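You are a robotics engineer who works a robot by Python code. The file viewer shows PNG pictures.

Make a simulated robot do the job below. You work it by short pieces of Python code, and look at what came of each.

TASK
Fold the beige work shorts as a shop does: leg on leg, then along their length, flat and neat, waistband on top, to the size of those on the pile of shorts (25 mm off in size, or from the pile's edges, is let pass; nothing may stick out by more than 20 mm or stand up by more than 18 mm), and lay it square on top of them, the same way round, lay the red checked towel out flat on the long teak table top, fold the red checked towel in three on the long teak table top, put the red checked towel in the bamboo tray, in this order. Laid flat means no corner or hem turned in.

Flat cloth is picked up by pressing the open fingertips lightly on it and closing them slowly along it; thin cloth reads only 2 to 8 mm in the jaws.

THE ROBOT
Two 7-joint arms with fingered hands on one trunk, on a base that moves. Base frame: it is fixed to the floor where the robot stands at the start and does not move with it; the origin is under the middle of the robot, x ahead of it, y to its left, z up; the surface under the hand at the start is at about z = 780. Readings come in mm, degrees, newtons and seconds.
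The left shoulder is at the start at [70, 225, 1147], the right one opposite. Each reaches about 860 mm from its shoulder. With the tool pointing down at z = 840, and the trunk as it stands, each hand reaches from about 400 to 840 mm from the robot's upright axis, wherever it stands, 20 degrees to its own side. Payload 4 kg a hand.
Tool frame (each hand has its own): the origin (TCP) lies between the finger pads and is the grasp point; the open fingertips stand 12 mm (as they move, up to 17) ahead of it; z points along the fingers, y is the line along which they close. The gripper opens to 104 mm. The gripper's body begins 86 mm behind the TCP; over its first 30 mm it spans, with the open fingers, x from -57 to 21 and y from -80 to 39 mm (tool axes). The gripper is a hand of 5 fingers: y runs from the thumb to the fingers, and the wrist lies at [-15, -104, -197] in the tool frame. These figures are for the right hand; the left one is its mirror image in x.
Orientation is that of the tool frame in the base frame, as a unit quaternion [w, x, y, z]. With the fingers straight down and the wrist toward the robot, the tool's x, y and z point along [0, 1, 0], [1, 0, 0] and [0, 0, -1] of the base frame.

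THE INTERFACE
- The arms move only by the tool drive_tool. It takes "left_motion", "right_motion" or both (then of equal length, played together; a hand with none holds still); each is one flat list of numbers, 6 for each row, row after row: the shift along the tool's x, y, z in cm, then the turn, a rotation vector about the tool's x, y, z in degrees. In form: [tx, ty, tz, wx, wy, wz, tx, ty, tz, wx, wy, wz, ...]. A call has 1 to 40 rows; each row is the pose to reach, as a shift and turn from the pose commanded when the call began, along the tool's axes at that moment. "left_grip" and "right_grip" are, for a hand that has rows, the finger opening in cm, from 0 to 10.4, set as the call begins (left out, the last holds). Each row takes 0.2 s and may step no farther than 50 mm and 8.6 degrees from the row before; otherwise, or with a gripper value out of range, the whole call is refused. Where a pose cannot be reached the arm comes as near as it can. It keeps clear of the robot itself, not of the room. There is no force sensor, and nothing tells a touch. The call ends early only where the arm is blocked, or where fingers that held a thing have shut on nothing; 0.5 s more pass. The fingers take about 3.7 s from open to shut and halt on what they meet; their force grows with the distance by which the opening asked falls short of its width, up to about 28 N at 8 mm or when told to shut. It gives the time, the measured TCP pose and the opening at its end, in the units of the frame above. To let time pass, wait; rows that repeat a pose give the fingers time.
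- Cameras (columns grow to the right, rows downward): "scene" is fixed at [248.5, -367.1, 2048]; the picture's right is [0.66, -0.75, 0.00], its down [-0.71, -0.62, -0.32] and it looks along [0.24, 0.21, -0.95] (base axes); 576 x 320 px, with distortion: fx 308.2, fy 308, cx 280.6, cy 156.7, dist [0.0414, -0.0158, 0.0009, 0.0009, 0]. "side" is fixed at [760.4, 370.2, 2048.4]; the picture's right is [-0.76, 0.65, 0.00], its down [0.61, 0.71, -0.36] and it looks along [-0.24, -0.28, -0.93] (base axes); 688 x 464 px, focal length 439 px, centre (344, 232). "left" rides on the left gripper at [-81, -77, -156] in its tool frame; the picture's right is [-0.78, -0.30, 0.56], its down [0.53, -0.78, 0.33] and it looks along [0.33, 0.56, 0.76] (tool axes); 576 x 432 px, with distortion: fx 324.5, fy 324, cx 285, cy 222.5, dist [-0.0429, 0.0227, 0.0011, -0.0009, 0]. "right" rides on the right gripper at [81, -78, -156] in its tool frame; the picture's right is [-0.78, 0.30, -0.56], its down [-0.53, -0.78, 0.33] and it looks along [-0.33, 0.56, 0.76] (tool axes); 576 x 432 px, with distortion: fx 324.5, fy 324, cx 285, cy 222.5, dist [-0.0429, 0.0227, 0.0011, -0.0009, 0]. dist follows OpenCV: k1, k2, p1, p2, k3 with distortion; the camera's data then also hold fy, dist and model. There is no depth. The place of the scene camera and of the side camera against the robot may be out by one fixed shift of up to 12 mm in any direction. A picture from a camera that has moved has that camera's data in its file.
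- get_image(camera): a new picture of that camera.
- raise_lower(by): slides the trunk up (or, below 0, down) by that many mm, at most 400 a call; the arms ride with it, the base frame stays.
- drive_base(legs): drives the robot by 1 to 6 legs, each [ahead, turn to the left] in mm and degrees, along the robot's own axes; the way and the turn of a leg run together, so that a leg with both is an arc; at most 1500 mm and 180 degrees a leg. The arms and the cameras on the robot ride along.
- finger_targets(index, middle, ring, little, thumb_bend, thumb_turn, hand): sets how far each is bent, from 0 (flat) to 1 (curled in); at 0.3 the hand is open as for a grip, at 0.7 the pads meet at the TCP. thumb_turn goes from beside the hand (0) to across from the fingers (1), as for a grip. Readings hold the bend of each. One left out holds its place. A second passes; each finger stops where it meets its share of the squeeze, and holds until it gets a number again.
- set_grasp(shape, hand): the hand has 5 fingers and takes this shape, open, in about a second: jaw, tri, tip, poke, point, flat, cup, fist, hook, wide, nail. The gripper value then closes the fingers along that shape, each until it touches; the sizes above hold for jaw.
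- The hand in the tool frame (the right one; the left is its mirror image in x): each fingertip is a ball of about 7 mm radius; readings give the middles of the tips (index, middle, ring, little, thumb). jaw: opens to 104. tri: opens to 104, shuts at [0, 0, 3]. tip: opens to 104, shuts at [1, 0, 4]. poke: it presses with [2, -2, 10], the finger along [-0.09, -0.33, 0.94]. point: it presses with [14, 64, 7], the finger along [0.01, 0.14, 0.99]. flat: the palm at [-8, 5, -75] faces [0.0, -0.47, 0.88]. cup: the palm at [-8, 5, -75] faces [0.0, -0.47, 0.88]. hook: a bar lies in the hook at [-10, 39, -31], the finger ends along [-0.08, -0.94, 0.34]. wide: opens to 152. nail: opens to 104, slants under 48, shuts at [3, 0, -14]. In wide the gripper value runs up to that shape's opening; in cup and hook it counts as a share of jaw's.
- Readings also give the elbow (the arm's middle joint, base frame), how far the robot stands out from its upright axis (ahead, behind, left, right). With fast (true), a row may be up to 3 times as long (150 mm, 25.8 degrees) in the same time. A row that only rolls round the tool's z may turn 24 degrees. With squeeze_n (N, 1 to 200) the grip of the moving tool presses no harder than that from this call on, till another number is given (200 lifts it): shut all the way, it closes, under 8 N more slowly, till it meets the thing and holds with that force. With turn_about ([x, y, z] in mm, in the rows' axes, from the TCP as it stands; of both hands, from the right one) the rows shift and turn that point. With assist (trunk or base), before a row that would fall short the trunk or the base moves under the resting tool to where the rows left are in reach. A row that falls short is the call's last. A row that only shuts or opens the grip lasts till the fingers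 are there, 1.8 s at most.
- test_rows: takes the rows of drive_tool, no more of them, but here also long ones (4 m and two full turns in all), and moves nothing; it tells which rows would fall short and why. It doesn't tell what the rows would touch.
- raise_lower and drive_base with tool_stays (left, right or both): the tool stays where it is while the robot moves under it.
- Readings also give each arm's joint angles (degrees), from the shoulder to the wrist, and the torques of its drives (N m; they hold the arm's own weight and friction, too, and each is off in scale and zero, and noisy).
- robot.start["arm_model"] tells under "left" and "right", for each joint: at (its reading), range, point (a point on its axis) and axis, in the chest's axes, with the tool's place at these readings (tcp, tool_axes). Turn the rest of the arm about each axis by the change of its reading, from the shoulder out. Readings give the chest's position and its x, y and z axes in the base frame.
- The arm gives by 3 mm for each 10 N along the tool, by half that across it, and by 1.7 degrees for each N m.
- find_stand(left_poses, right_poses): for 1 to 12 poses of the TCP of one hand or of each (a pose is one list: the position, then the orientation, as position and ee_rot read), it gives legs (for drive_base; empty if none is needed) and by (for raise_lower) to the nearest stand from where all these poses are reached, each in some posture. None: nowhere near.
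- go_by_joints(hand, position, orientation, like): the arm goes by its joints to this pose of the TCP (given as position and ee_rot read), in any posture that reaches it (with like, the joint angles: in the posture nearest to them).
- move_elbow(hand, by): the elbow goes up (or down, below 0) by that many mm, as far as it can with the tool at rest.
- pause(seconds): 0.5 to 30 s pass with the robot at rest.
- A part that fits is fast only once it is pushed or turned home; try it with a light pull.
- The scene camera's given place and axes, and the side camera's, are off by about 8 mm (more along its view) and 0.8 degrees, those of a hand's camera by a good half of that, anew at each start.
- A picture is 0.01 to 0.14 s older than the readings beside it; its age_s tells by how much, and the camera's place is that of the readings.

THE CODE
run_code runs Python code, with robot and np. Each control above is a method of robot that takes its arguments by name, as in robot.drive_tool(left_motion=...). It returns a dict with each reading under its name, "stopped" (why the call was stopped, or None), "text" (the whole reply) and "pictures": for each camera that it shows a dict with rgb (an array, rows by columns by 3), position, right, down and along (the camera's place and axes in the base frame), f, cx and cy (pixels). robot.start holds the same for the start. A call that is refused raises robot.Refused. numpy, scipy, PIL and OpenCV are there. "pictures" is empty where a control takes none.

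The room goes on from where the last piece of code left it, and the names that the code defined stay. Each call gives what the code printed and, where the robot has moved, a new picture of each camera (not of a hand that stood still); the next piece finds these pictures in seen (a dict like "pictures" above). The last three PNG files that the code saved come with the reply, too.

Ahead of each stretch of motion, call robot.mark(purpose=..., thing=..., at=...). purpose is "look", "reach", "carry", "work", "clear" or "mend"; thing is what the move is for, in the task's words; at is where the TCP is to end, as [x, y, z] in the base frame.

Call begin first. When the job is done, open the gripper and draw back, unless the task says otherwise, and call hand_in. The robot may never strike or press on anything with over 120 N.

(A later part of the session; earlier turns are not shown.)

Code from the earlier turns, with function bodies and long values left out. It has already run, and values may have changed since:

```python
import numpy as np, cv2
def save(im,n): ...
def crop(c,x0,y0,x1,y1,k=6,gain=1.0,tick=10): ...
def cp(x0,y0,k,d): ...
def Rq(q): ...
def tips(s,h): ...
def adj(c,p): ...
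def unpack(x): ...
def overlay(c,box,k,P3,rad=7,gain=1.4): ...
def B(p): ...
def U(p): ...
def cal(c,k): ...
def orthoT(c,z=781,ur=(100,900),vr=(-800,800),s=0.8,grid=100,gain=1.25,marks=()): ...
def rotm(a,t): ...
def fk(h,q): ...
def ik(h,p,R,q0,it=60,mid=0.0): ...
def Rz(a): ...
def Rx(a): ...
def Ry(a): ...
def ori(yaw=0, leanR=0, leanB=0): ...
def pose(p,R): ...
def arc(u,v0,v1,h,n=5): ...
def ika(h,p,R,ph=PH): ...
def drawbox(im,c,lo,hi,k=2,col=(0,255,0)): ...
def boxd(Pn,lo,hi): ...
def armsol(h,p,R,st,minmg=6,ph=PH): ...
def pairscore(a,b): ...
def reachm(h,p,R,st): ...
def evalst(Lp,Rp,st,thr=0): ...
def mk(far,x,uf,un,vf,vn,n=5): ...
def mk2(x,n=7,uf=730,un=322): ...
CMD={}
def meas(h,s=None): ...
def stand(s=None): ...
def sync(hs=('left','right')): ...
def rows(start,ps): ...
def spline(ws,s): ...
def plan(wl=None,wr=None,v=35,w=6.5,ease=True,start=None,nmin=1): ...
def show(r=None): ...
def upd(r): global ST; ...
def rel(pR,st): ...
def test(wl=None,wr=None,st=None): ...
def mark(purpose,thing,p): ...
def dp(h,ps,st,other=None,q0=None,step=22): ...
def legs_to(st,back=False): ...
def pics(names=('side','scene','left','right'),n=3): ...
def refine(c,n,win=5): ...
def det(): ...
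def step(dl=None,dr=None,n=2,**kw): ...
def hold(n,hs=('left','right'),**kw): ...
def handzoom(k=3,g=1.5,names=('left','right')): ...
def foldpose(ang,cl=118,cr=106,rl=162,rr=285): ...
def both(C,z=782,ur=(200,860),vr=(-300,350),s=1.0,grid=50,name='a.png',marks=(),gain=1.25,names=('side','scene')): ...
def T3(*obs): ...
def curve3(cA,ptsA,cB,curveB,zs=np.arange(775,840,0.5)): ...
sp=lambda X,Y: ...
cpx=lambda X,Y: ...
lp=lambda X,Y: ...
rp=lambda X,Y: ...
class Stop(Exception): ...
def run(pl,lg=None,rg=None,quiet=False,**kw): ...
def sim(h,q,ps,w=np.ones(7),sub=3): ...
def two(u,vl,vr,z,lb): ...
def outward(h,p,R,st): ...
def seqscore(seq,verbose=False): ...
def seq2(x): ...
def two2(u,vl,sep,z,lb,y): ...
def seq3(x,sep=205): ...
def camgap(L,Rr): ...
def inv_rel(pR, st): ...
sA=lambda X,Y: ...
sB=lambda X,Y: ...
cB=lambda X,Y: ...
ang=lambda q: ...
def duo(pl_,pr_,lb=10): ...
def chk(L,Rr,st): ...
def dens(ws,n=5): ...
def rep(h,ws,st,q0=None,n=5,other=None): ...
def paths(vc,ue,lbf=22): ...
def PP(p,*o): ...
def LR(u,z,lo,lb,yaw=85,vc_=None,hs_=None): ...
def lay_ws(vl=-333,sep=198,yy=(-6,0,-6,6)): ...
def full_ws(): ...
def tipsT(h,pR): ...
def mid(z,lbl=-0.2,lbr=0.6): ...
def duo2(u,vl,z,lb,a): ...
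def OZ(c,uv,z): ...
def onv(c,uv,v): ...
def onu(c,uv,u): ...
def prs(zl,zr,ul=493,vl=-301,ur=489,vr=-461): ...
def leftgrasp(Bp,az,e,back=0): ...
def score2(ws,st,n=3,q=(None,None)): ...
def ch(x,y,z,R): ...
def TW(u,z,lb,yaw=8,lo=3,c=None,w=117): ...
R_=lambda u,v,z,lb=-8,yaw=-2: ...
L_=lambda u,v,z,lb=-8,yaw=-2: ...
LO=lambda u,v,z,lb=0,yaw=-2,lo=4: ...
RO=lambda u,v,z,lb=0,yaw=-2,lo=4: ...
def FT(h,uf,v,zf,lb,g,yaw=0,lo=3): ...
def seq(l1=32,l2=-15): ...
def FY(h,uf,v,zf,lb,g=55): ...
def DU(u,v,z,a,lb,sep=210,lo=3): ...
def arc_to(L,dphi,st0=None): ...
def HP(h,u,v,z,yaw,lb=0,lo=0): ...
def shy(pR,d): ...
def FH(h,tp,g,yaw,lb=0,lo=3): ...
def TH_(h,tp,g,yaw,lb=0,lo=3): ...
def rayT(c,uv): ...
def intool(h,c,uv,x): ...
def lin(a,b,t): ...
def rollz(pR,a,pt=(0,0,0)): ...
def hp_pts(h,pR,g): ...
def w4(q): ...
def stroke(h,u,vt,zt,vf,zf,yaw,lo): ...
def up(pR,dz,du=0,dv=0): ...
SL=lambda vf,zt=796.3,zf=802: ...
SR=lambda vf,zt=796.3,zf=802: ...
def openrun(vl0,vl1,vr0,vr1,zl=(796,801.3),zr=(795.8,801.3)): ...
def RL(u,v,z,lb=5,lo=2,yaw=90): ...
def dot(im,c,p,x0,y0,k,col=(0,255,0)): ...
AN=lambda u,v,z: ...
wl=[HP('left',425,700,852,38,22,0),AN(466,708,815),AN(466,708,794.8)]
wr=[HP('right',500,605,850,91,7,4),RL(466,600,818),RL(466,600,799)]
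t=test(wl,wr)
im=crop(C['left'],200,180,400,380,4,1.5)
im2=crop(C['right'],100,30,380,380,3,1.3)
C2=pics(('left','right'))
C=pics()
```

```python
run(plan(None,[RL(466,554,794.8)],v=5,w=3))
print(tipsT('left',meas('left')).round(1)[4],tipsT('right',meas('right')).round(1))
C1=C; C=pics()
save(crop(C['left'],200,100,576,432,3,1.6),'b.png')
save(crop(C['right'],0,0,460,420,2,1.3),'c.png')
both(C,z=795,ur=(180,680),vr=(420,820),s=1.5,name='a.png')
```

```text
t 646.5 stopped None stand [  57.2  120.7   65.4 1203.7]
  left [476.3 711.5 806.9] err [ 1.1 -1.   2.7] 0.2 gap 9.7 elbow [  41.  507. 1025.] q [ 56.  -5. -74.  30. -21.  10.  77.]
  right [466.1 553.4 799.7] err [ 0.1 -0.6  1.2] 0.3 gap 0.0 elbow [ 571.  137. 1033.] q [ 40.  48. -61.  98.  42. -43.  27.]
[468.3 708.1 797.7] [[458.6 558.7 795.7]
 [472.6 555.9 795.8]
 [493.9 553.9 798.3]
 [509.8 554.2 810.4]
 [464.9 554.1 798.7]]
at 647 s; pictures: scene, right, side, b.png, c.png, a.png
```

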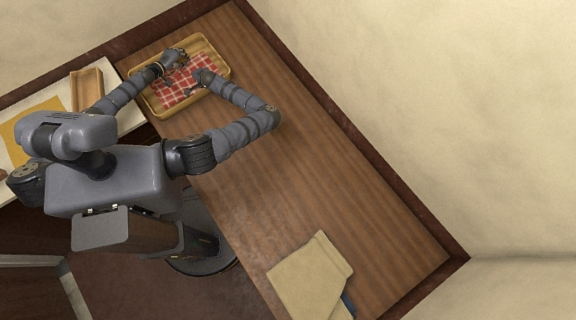

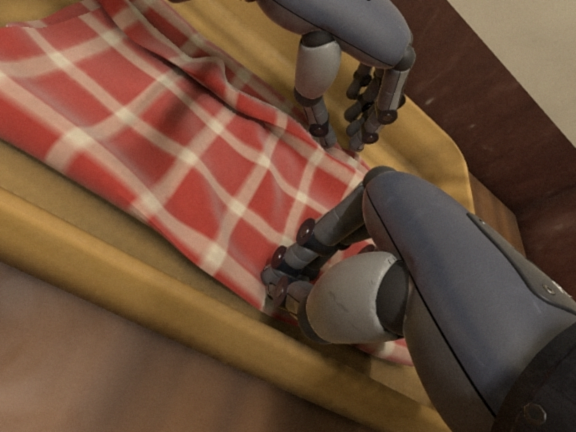

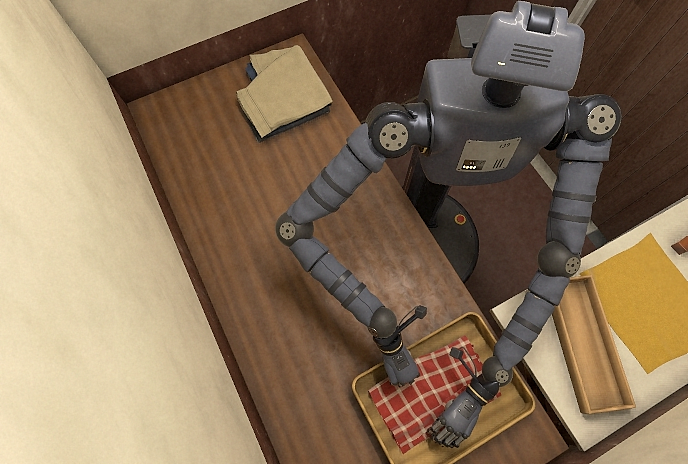

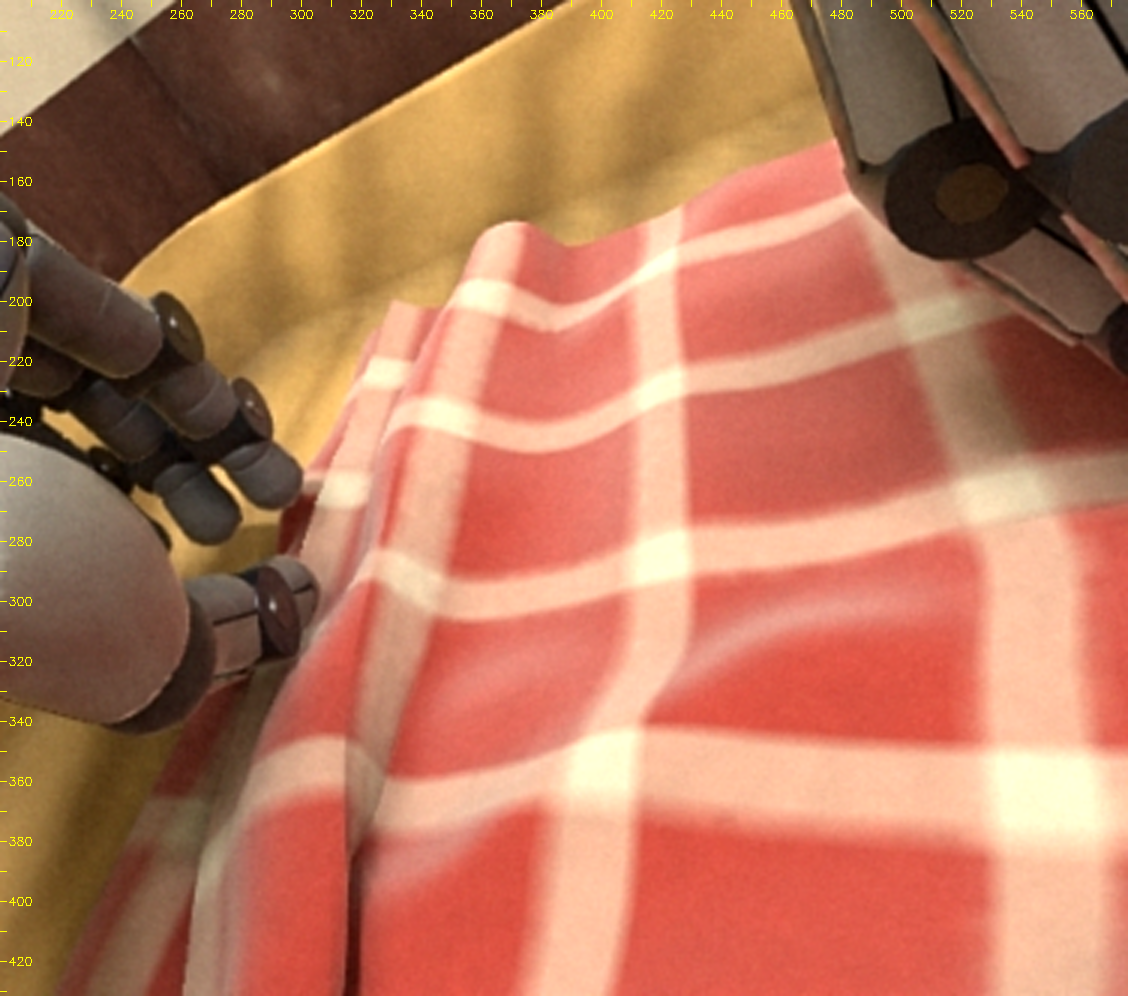

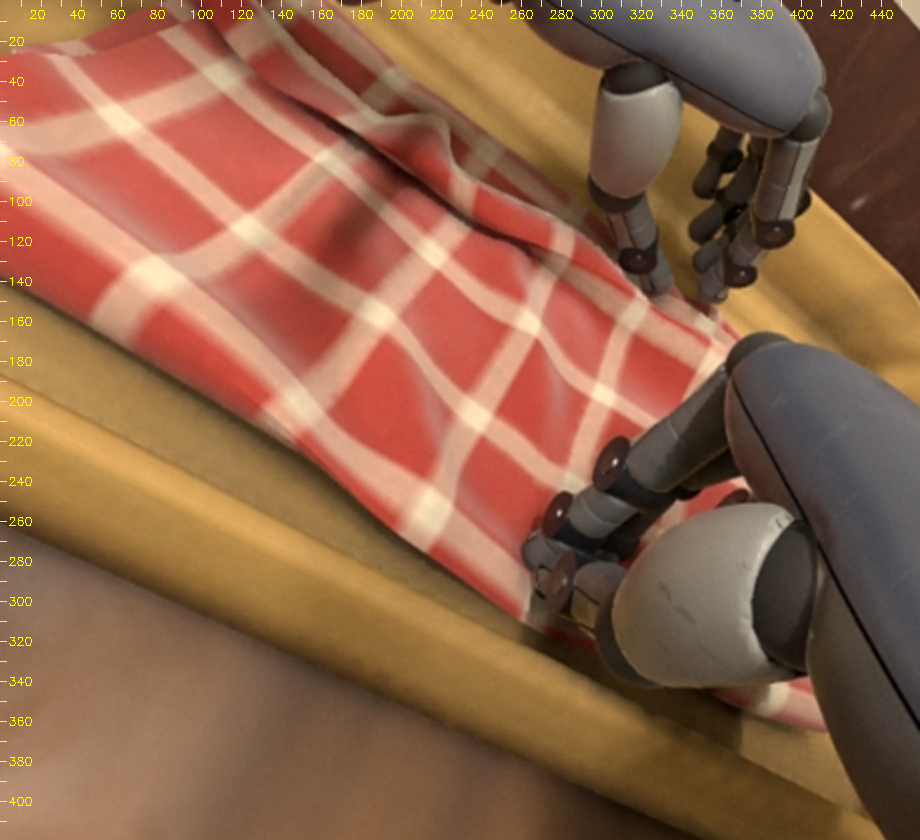

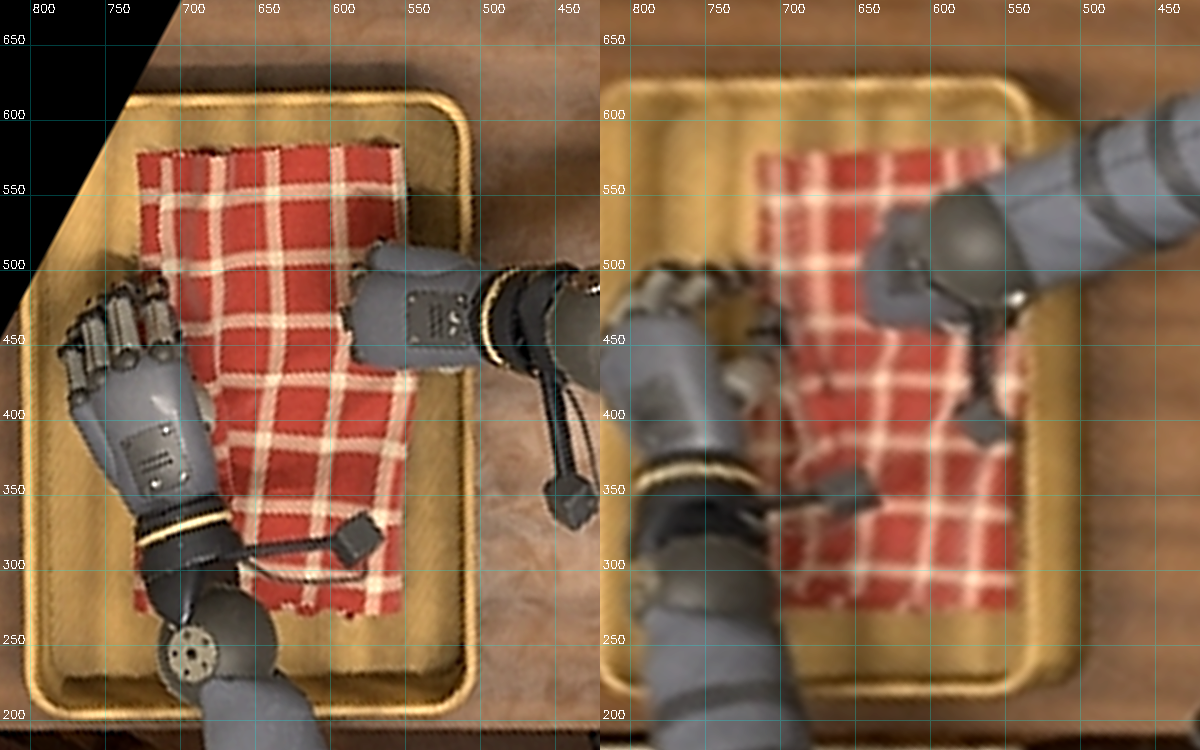

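```python
run(plan(None,[RL(466,560,808),RL(470,600,810),RL(472,612,794.5)],v=14,w=3),quiet=True)
run(plan([AN(467,709,796.2)],v=3,ease=False),quiet=True)
show()
wl=[AN(470,724,796)]
t=test(wl)
if 'short' not in t:
    run(plan(wl,v=4,w=3))
print(tipsT('left',meas('left')).round(1)[4],tipsT('right',meas('right')).round(1)[0])
C1=C; C=pics()
save(crop(C['left'],200,100,576,432,3,1.6),'b.png')
save(crop(C['right'],0,0,460,420,2,1.3),'c.png')
both(C,z=795,ur=(180,680),vr=(420,820),s=1.5,name='a.png')
```

```text
t 649.7 stopped None stand [  57.6  120.7   65.4 1203.7]
  left [476.2 711.8 807.7] err [ 1.  -0.6  1.6] 0.2 gap 9.9 elbow [  40.  509. 1026.] q [ 56.  -5. -75.  30. -21.   9.  78.]
  right [473.5 611.3 799.9] err [ 1.5 -0.7  1.7] 0.3 gap 0.0 elbow [ 554.  188. 1027.] q [ 46.  40. -62.  85.  46. -44.  20.]
every row is in reach
left fingertips at the last pose, as now bent (base frame): [[646.0, 594.0, 810.0], [644.0, 610.0, 809.0], [640.0, 627.0, 812.0], [633.0, 641.0, 822.0], [624.0, 596.0, 796.0]]
t 652.2 stopped None stand [  57.5  120.8   65.4 1203.7]
  left [478.9 726.6 807.6] err [ 0.7 -0.9  1.7] 0.3 gap 8.4 elbow [  71.  495. 1040.] q [ 58. -11. -70.  16. -20.  17.  73.]
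  right [473.1 611.6 799.9] err [ 1.1 -0.4  1.7] 0.3 gap 0.0 elbow [ 554.  188. 1027.] q [ 46.  40. -62.  85.  46. -43.  20.]
[471.  723.1 797.2] [466.1 613.1 796.6]
at 660 s; pictures: scene, right, left, side, b.png, c.png, a.png
```

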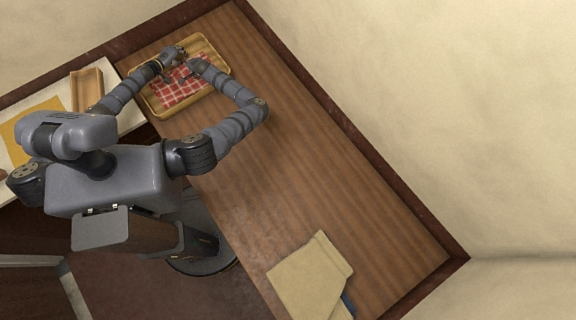

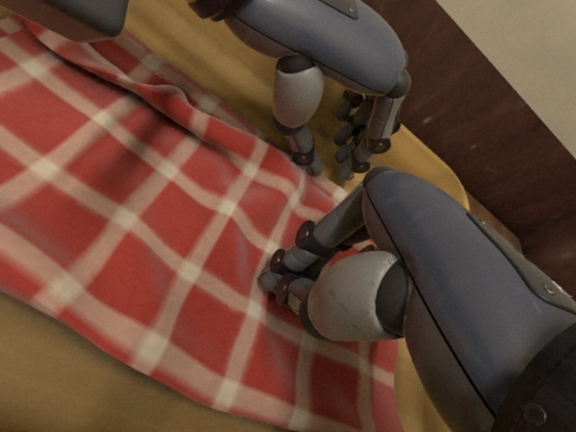

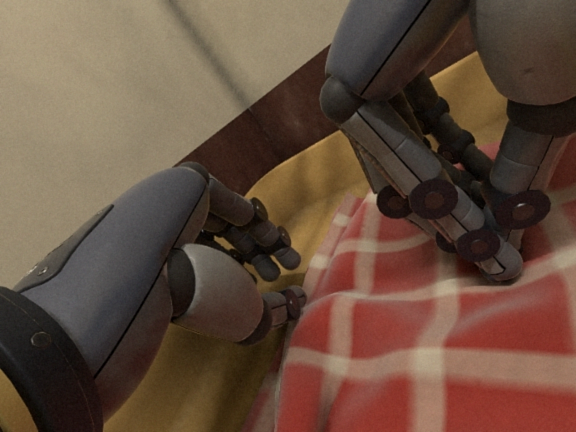

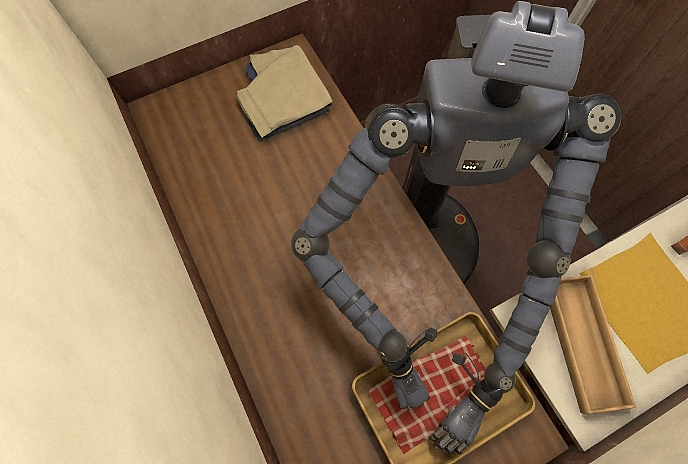

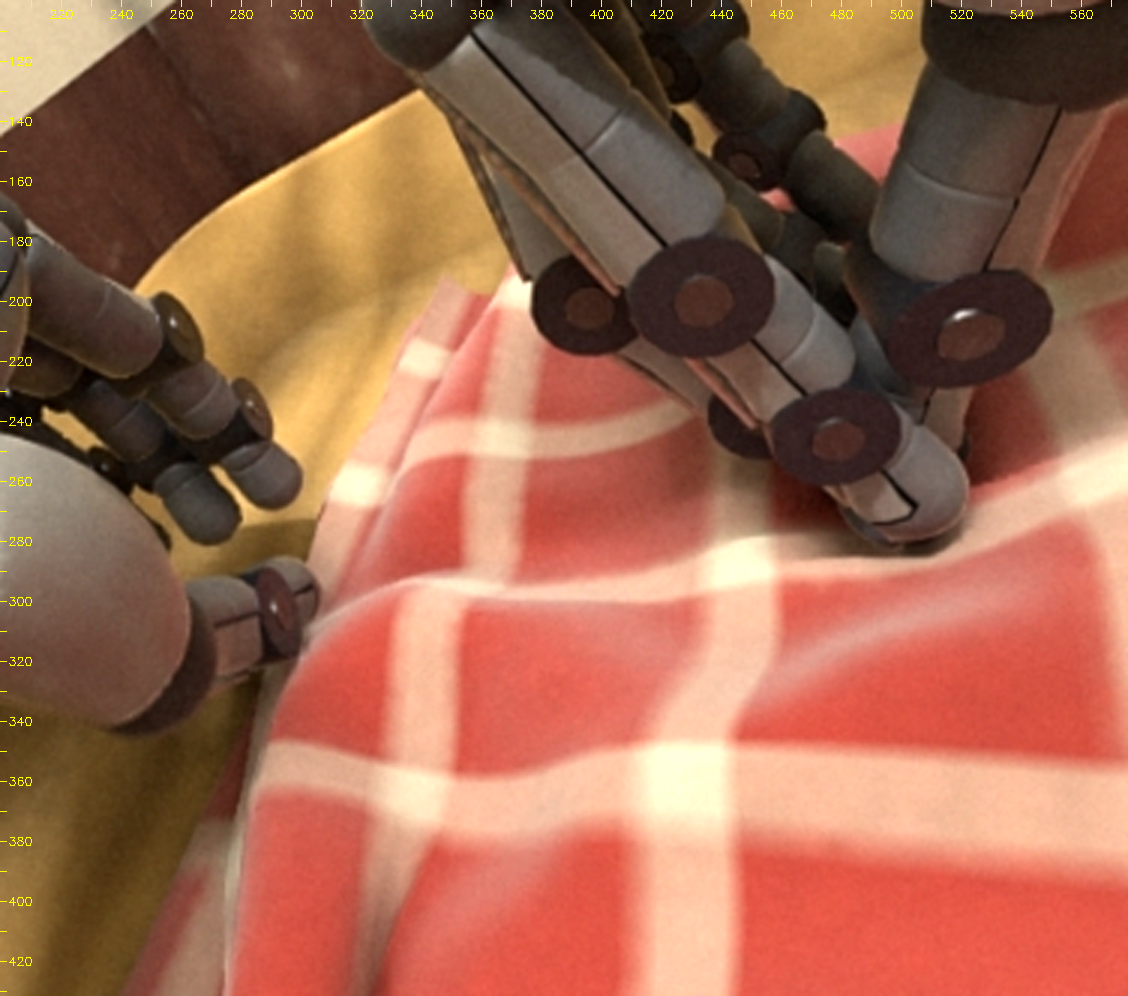

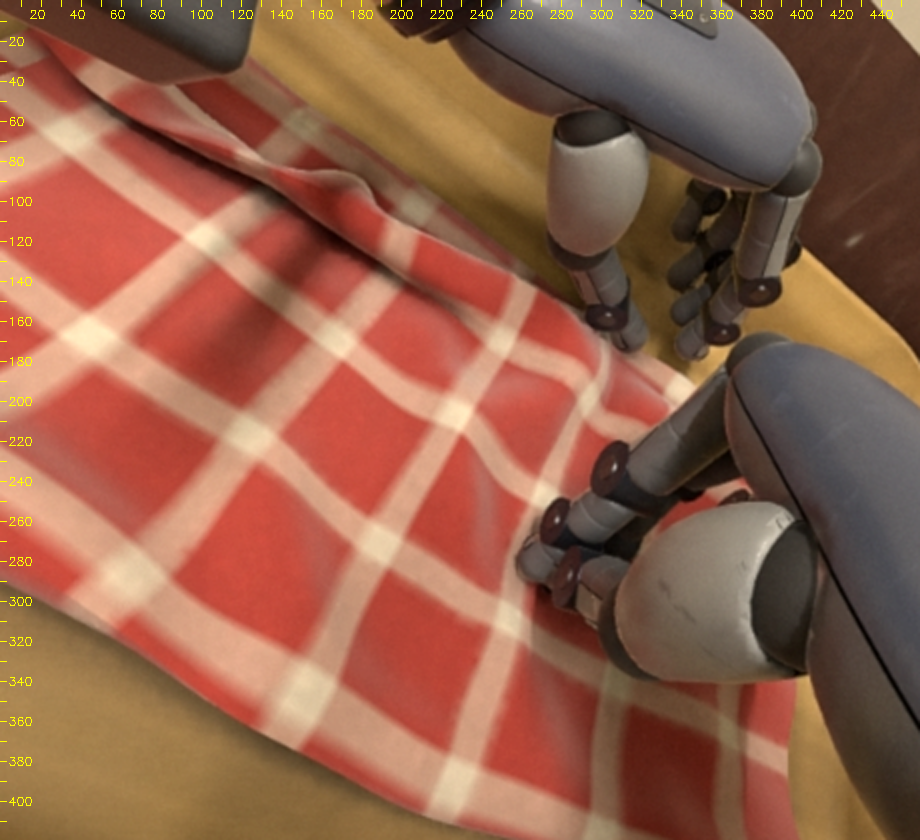

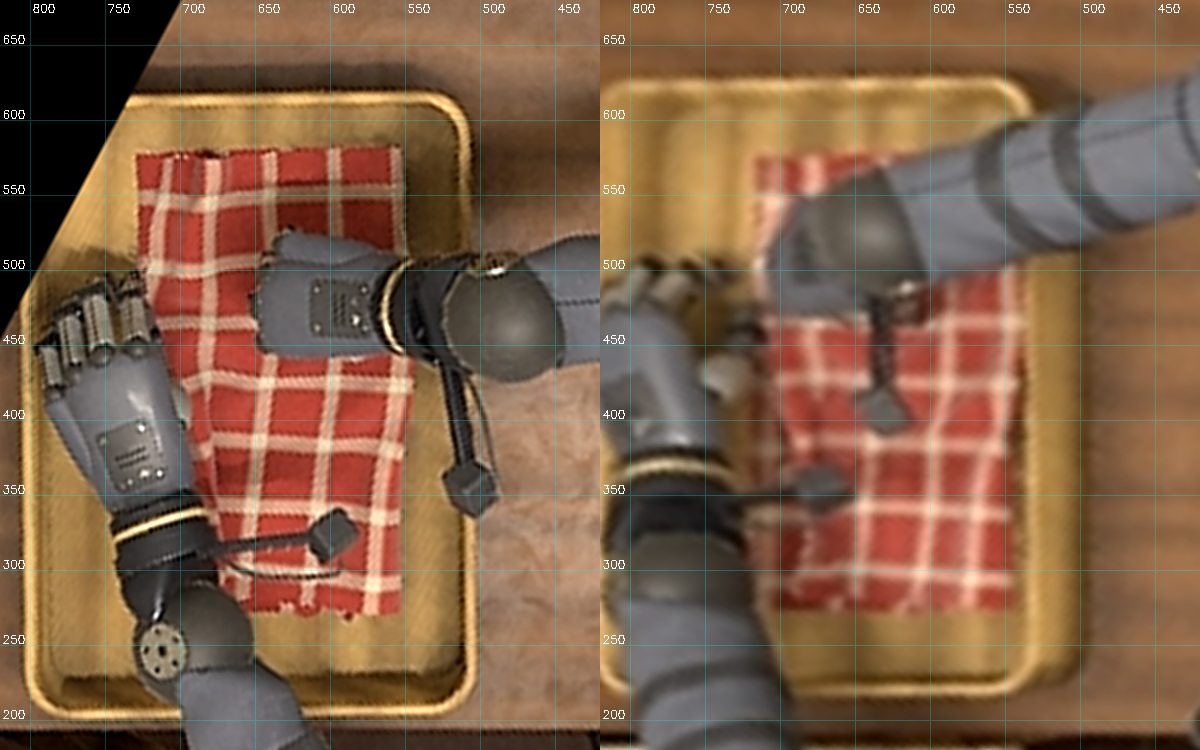

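```python
AN2=lambda u,v,z: TH_('left',(u,v,z),10,12,24,0)
wl=[AN(462,722,818),TH_('left',(385,708,838),10,17,30,1),AN2(312,692,832)]
wr=[RL(470,610,815),RL(415,605,830),RL(352,600,825)]
print(score2([(CMD['left'],CMD['right'])]+list(zip(wl,wr))+[(AN2(322,690,795),RL(335,600,795)),(AN2(322,724,795),RL(335,570,795))],stand()),[round(camgap(a,b)) for a,b in zip(wl,wr)])
t=test(wl,wr)
if 'short' not in t:
    mark('mend','red checked towel',wl[-1][0])
    run(plan(wl,wr,v=22,w=6))
C1=C; C=pics()
save(crop(C['left'],200,60,576,432,3,1.6),'b.png')
save(crop(C['right'],100,0,460,420,2,1.3),'c.png')
both(C,z=795,ur=(180,680),vr=(420,820),s=1.5,name='a.png')
```

```text
(20, 5, -8) [107, 109, 108]
every row is in reach
left fingertips at the last pose, as now bent (base frame): [[487.0, 595.0, 842.0], [487.0, 612.0, 842.0], [486.0, 629.0, 845.0], [483.0, 643.0, 857.0], [464.0, 602.0, 832.0]]
right fingertips at the last pose, as now bent (base frame): [[474.0, 507.0, 825.0], [489.0, 504.0, 824.0], [508.0, 497.0, 827.0], [523.0, 493.0, 839.0], [481.0, 505.0, 828.0]]
t 664.4 stopped None stand [  57.8  121.6   65.4 1203.8]
  left [322.9 694.7 840.9] err [0.5 0.5 0.9] 0.3 gap 9.0 elbow [-113.  601. 1130.] q [  77.   26. -112.   77.  -12.   -0.   97.]
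  right [352.2 600.3 828. ] err [ 0.2  0.3 -0.7] 0.3 gap 0.0 elbow [ 527.  209. 1003.] q [ 44.  33. -63. 101.  30. -58.  39.]
at 664 s; pictures: scene, right, left, side, b.png, c.png, a.png
```

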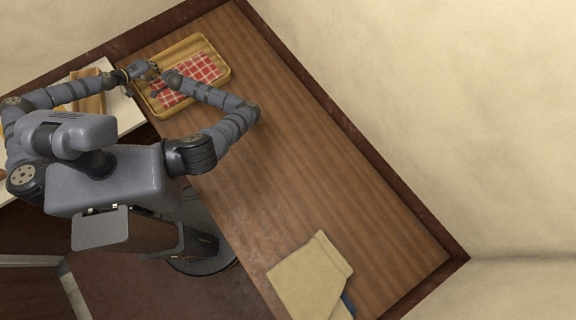

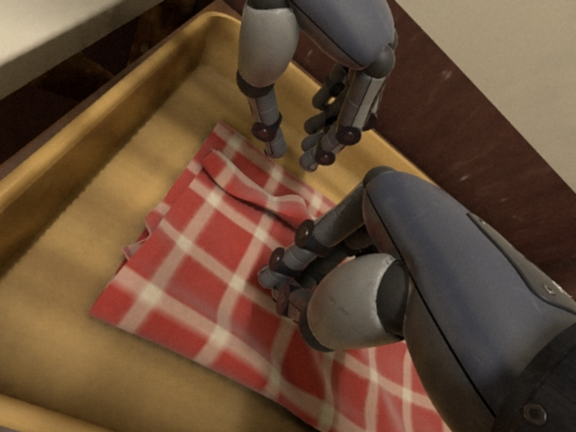

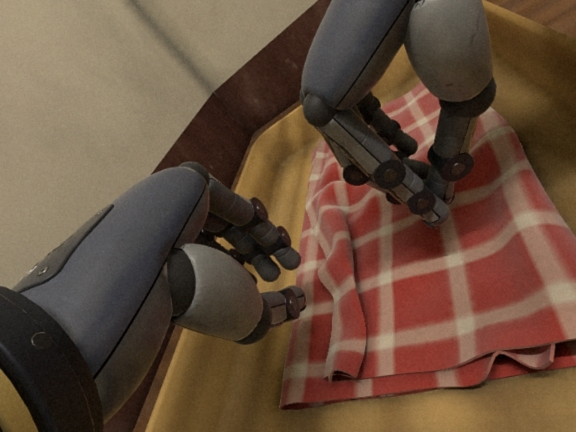

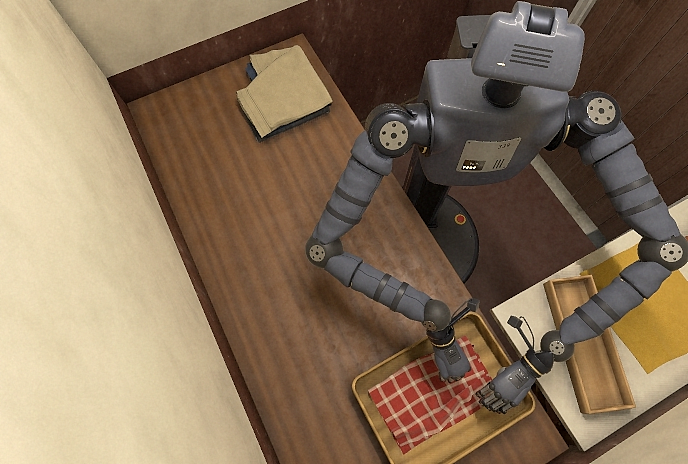

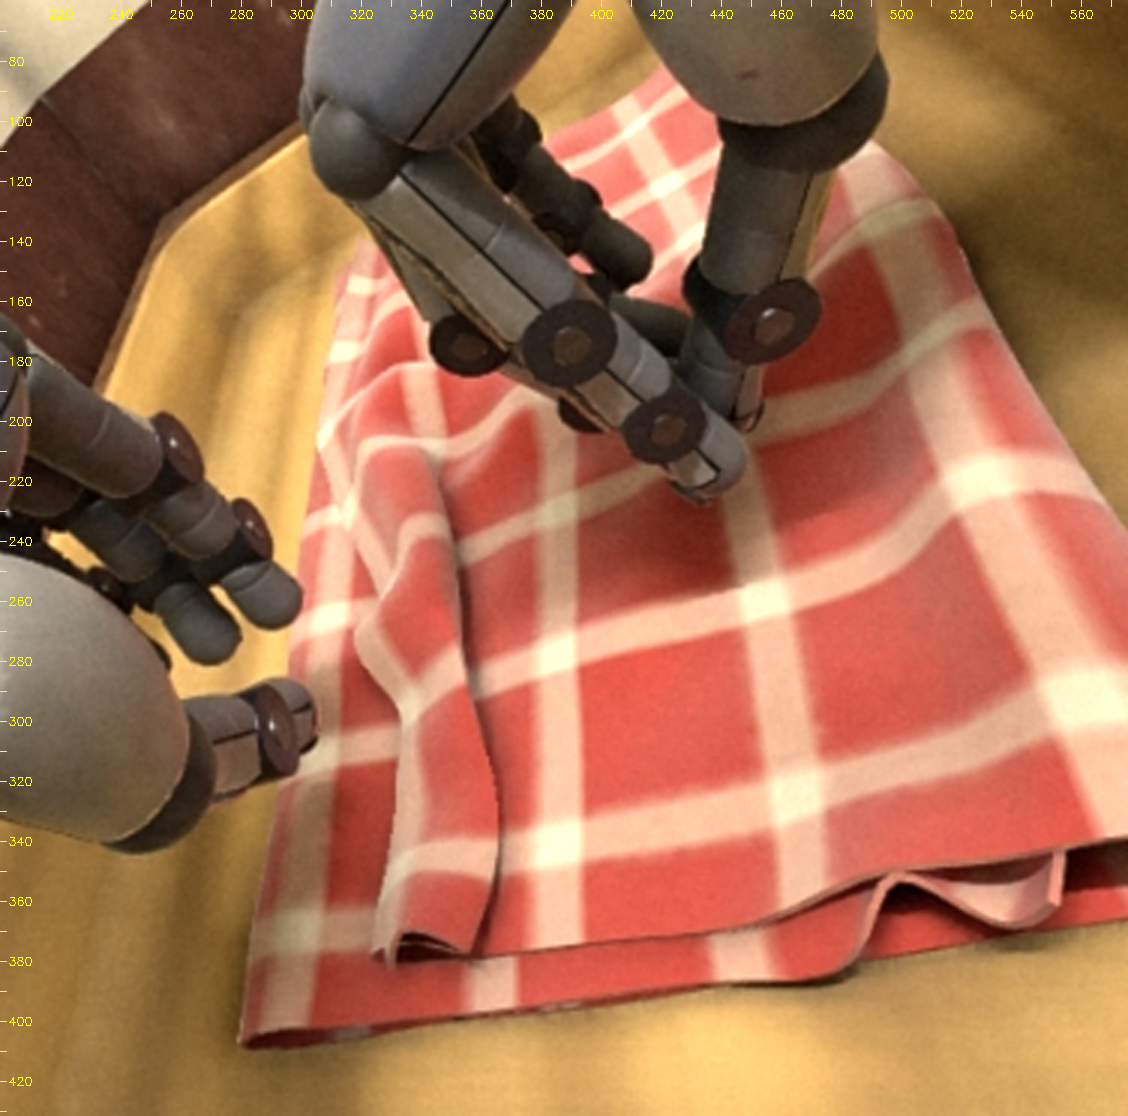

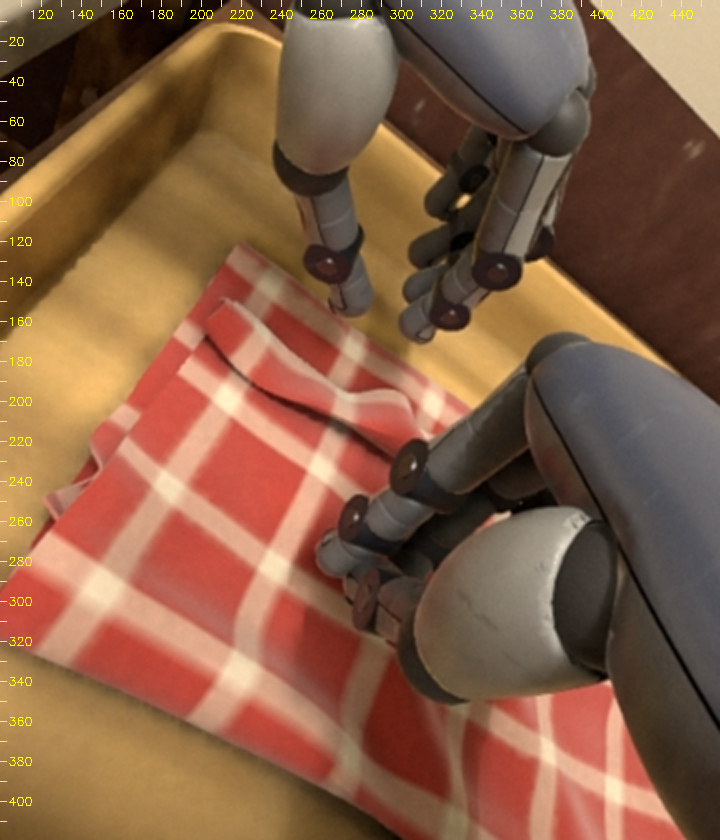

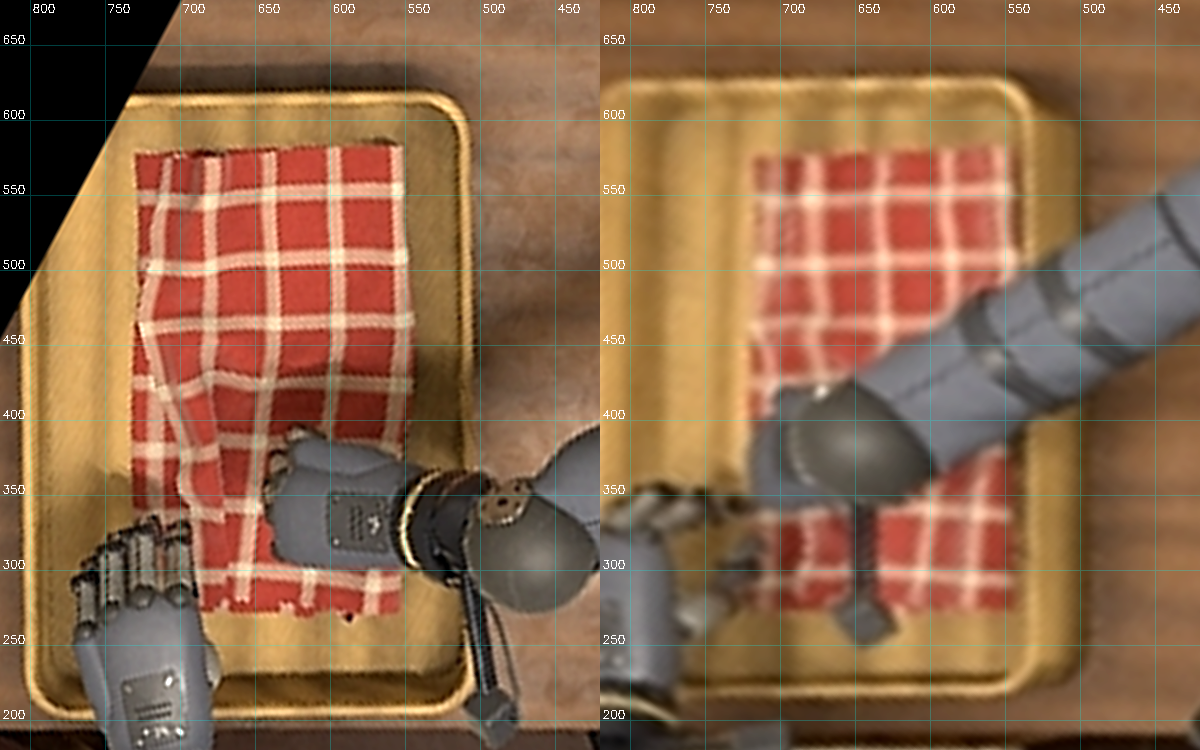

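```python
for nm,a,b in [('s1',(335,346),(230,165)),('n1',(364,347),(218,183)),('s2',(335,294),(273,202)),('corner',(324,378),(212,148))]:
    print(nm,end=' '); T3((C['left'],a),(C['right'],b))
RL2=lambda u,v,z: RL(u,v,z,lb=11,lo=3)
wl=[AN2(305,684,812),AN2(305,684,798)]; wr=[RL2(332,606,808),RL2(330,606,794.6)]
print(score2([(CMD['left'],CMD['right'])]+list(zip(wl,wr))+[(AN2(298,720,796),wr[-1])],stand()),[round(camgap(a,b)) for a,b in zip(wl,wr)])
t=test(wl+[AN2(298,720,796)],wr+[wr[-1]])
```

```text
s1 [293.1 678.7 804.6] [0.8, 0.8]
n1 [292.9 664.8 796.8] [0.9, 0.9]
s2 [340.1 687.7 789.3] [1.9, 1.9]
corner [276.4 685.3 803.2] [1.8, 1.8]
(58, 4, 75) [102, 101]
every row is in reach
left fingertips at the last pose, as now bent (base frame): [[479.0, 625.0, 806.0], [480.0, 642.0, 806.0], [479.0, 660.0, 809.0], [476.0, 674.0, 821.0], [456.0, 632.0, 796.0]]
right fingertips at the last pose, as now bent (base frame): [[454.0, 519.0, 795.0], [473.0, 516.0, 793.0], [489.0, 511.0, 797.0], [504.0, 507.0, 808.0], [462.0, 512.0, 798.0]]
at 664 s; pictures: scene, side
```

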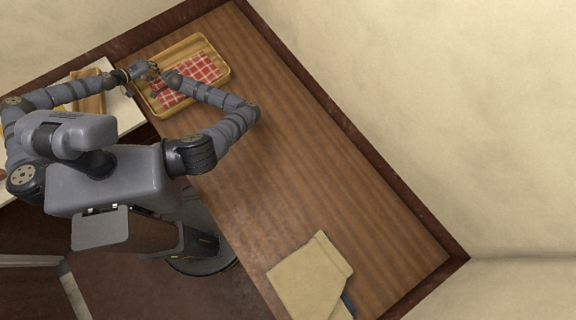

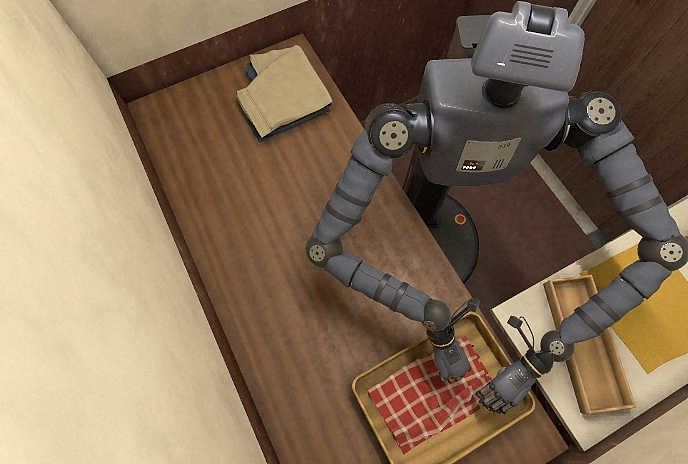

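```python
def body(h,pR):
    s=1 if h=='right' else -1
    S=[((6*s,12,3),8),((-11*s,12,3),8),((6*s,28,-22),9),((-11*s,30,-22),9),((9*s,32,-48),10),((-11*s,35,-48),10),((-30*s,34,-45),10),((-48*s,30,-40),9),((10*s,26,-78),13),((-12*s,26,-80),13),((-40*s,24,-78),15),((0,-12,3),8),((0,-28,-28),10),((3*s,-38,-65),20),((0,-10,-105),24),((-35*s,-10,-105),24),((-15*s,-45,-135),36),((-15*s,-75,-165),34),((-15*s,-104,-197),38),((81*s,-78,-156),24),((50*s,-80,-165),9)]
    return np.array([pR[0]+pR[1]@np.array(p,float) for p,r in S]),np.array([r for p,r in S])
def hgap(L,R_):
    a,ra=body('left',L); b,rb=body('right',R_); D=np.linalg.norm(a[:,None]-b[None],axis=2)-ra[:,None]-rb[None]; i,j=np.unravel_index(D.argmin(),D.shape); return round(D.min()),int(i),int(j)
print(hgap(CMD['left'],CMD['right']),[hgap(a,b) for a,b in zip(wl,wr)])
```

```text
(43, 4, 4) [(33, 4, 4), (32, 4, 5)]
at 664 s; pictures: none, as the robot has not moved
```

```python
wl=[AN2(303,681,812),AN2(303,680,798)]
mark('mend','red checked towel',AN2(298,719,796)[0])
run(plan(wl,wr,v=9,w=4))
print(tipsT('left',meas('left')).round(1)[4],tipsT('right',meas('right')).round(1)[:2])
run(plan([AN2(301,700,797),AN2(298,719,796)],v=5,w=3))
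print(tipsT('left',meas('left')).round(1)[4],tipsT('right',meas('right')).round(1)[:2])
C1=C; C=pics()
save(crop(C['left'],200,60,576,432,3,1.6),'b.png')
save(crop(C['right'],100,0,460,420,2,1.3),'c.png')
both(C,z=795,ur=(180,680),vr=(420,820),s=1.5,name='a.png')
```

```text
t 666.7 stopped None stand [  57.3  120.4   65.4 1204.4]
  left [314.4 681.8 806.5] err [ 1.  -0.4  0.5] 0.2 gap 9.9 elbow [-121.  591. 1097.] q [  70.   27. -107.   76.  -15.   -1.   93.]
  right [330.4 605.1 801. ] err [ 0.4 -0.9  2.7] 0.3 gap 0.0 elbow [511. 197. 981.] q [ 38.  31. -64. 100.  19. -51.  44.]
[305.  680.  798.4] [[324.6 605.1 798.3]
 [336.  613.6 795.9]]
t 669.5 stopped None stand [  57.2  120.6   65.4 1204.3]
  left [308.9 720.2 805. ] err [ 0.5 -1.   1. ] 0.4 gap 10.1 elbow [-115.  589. 1092.] q [  70.   26. -105.   67.  -15.    7.   92.]
  right [328.8 605.8 801.2] err [-1.2 -0.2  2.9] 0.3 gap 0.0 elbow [511. 198. 981.] q [ 38.  31. -64. 100.  19. -51.  44.]
[298.3 718.1 797.2] [[323.  605.8 798.5]
 [338.3 613.9 796.2]]
at 677 s; pictures: scene, right, left, side, b.png, c.png, a.png
```

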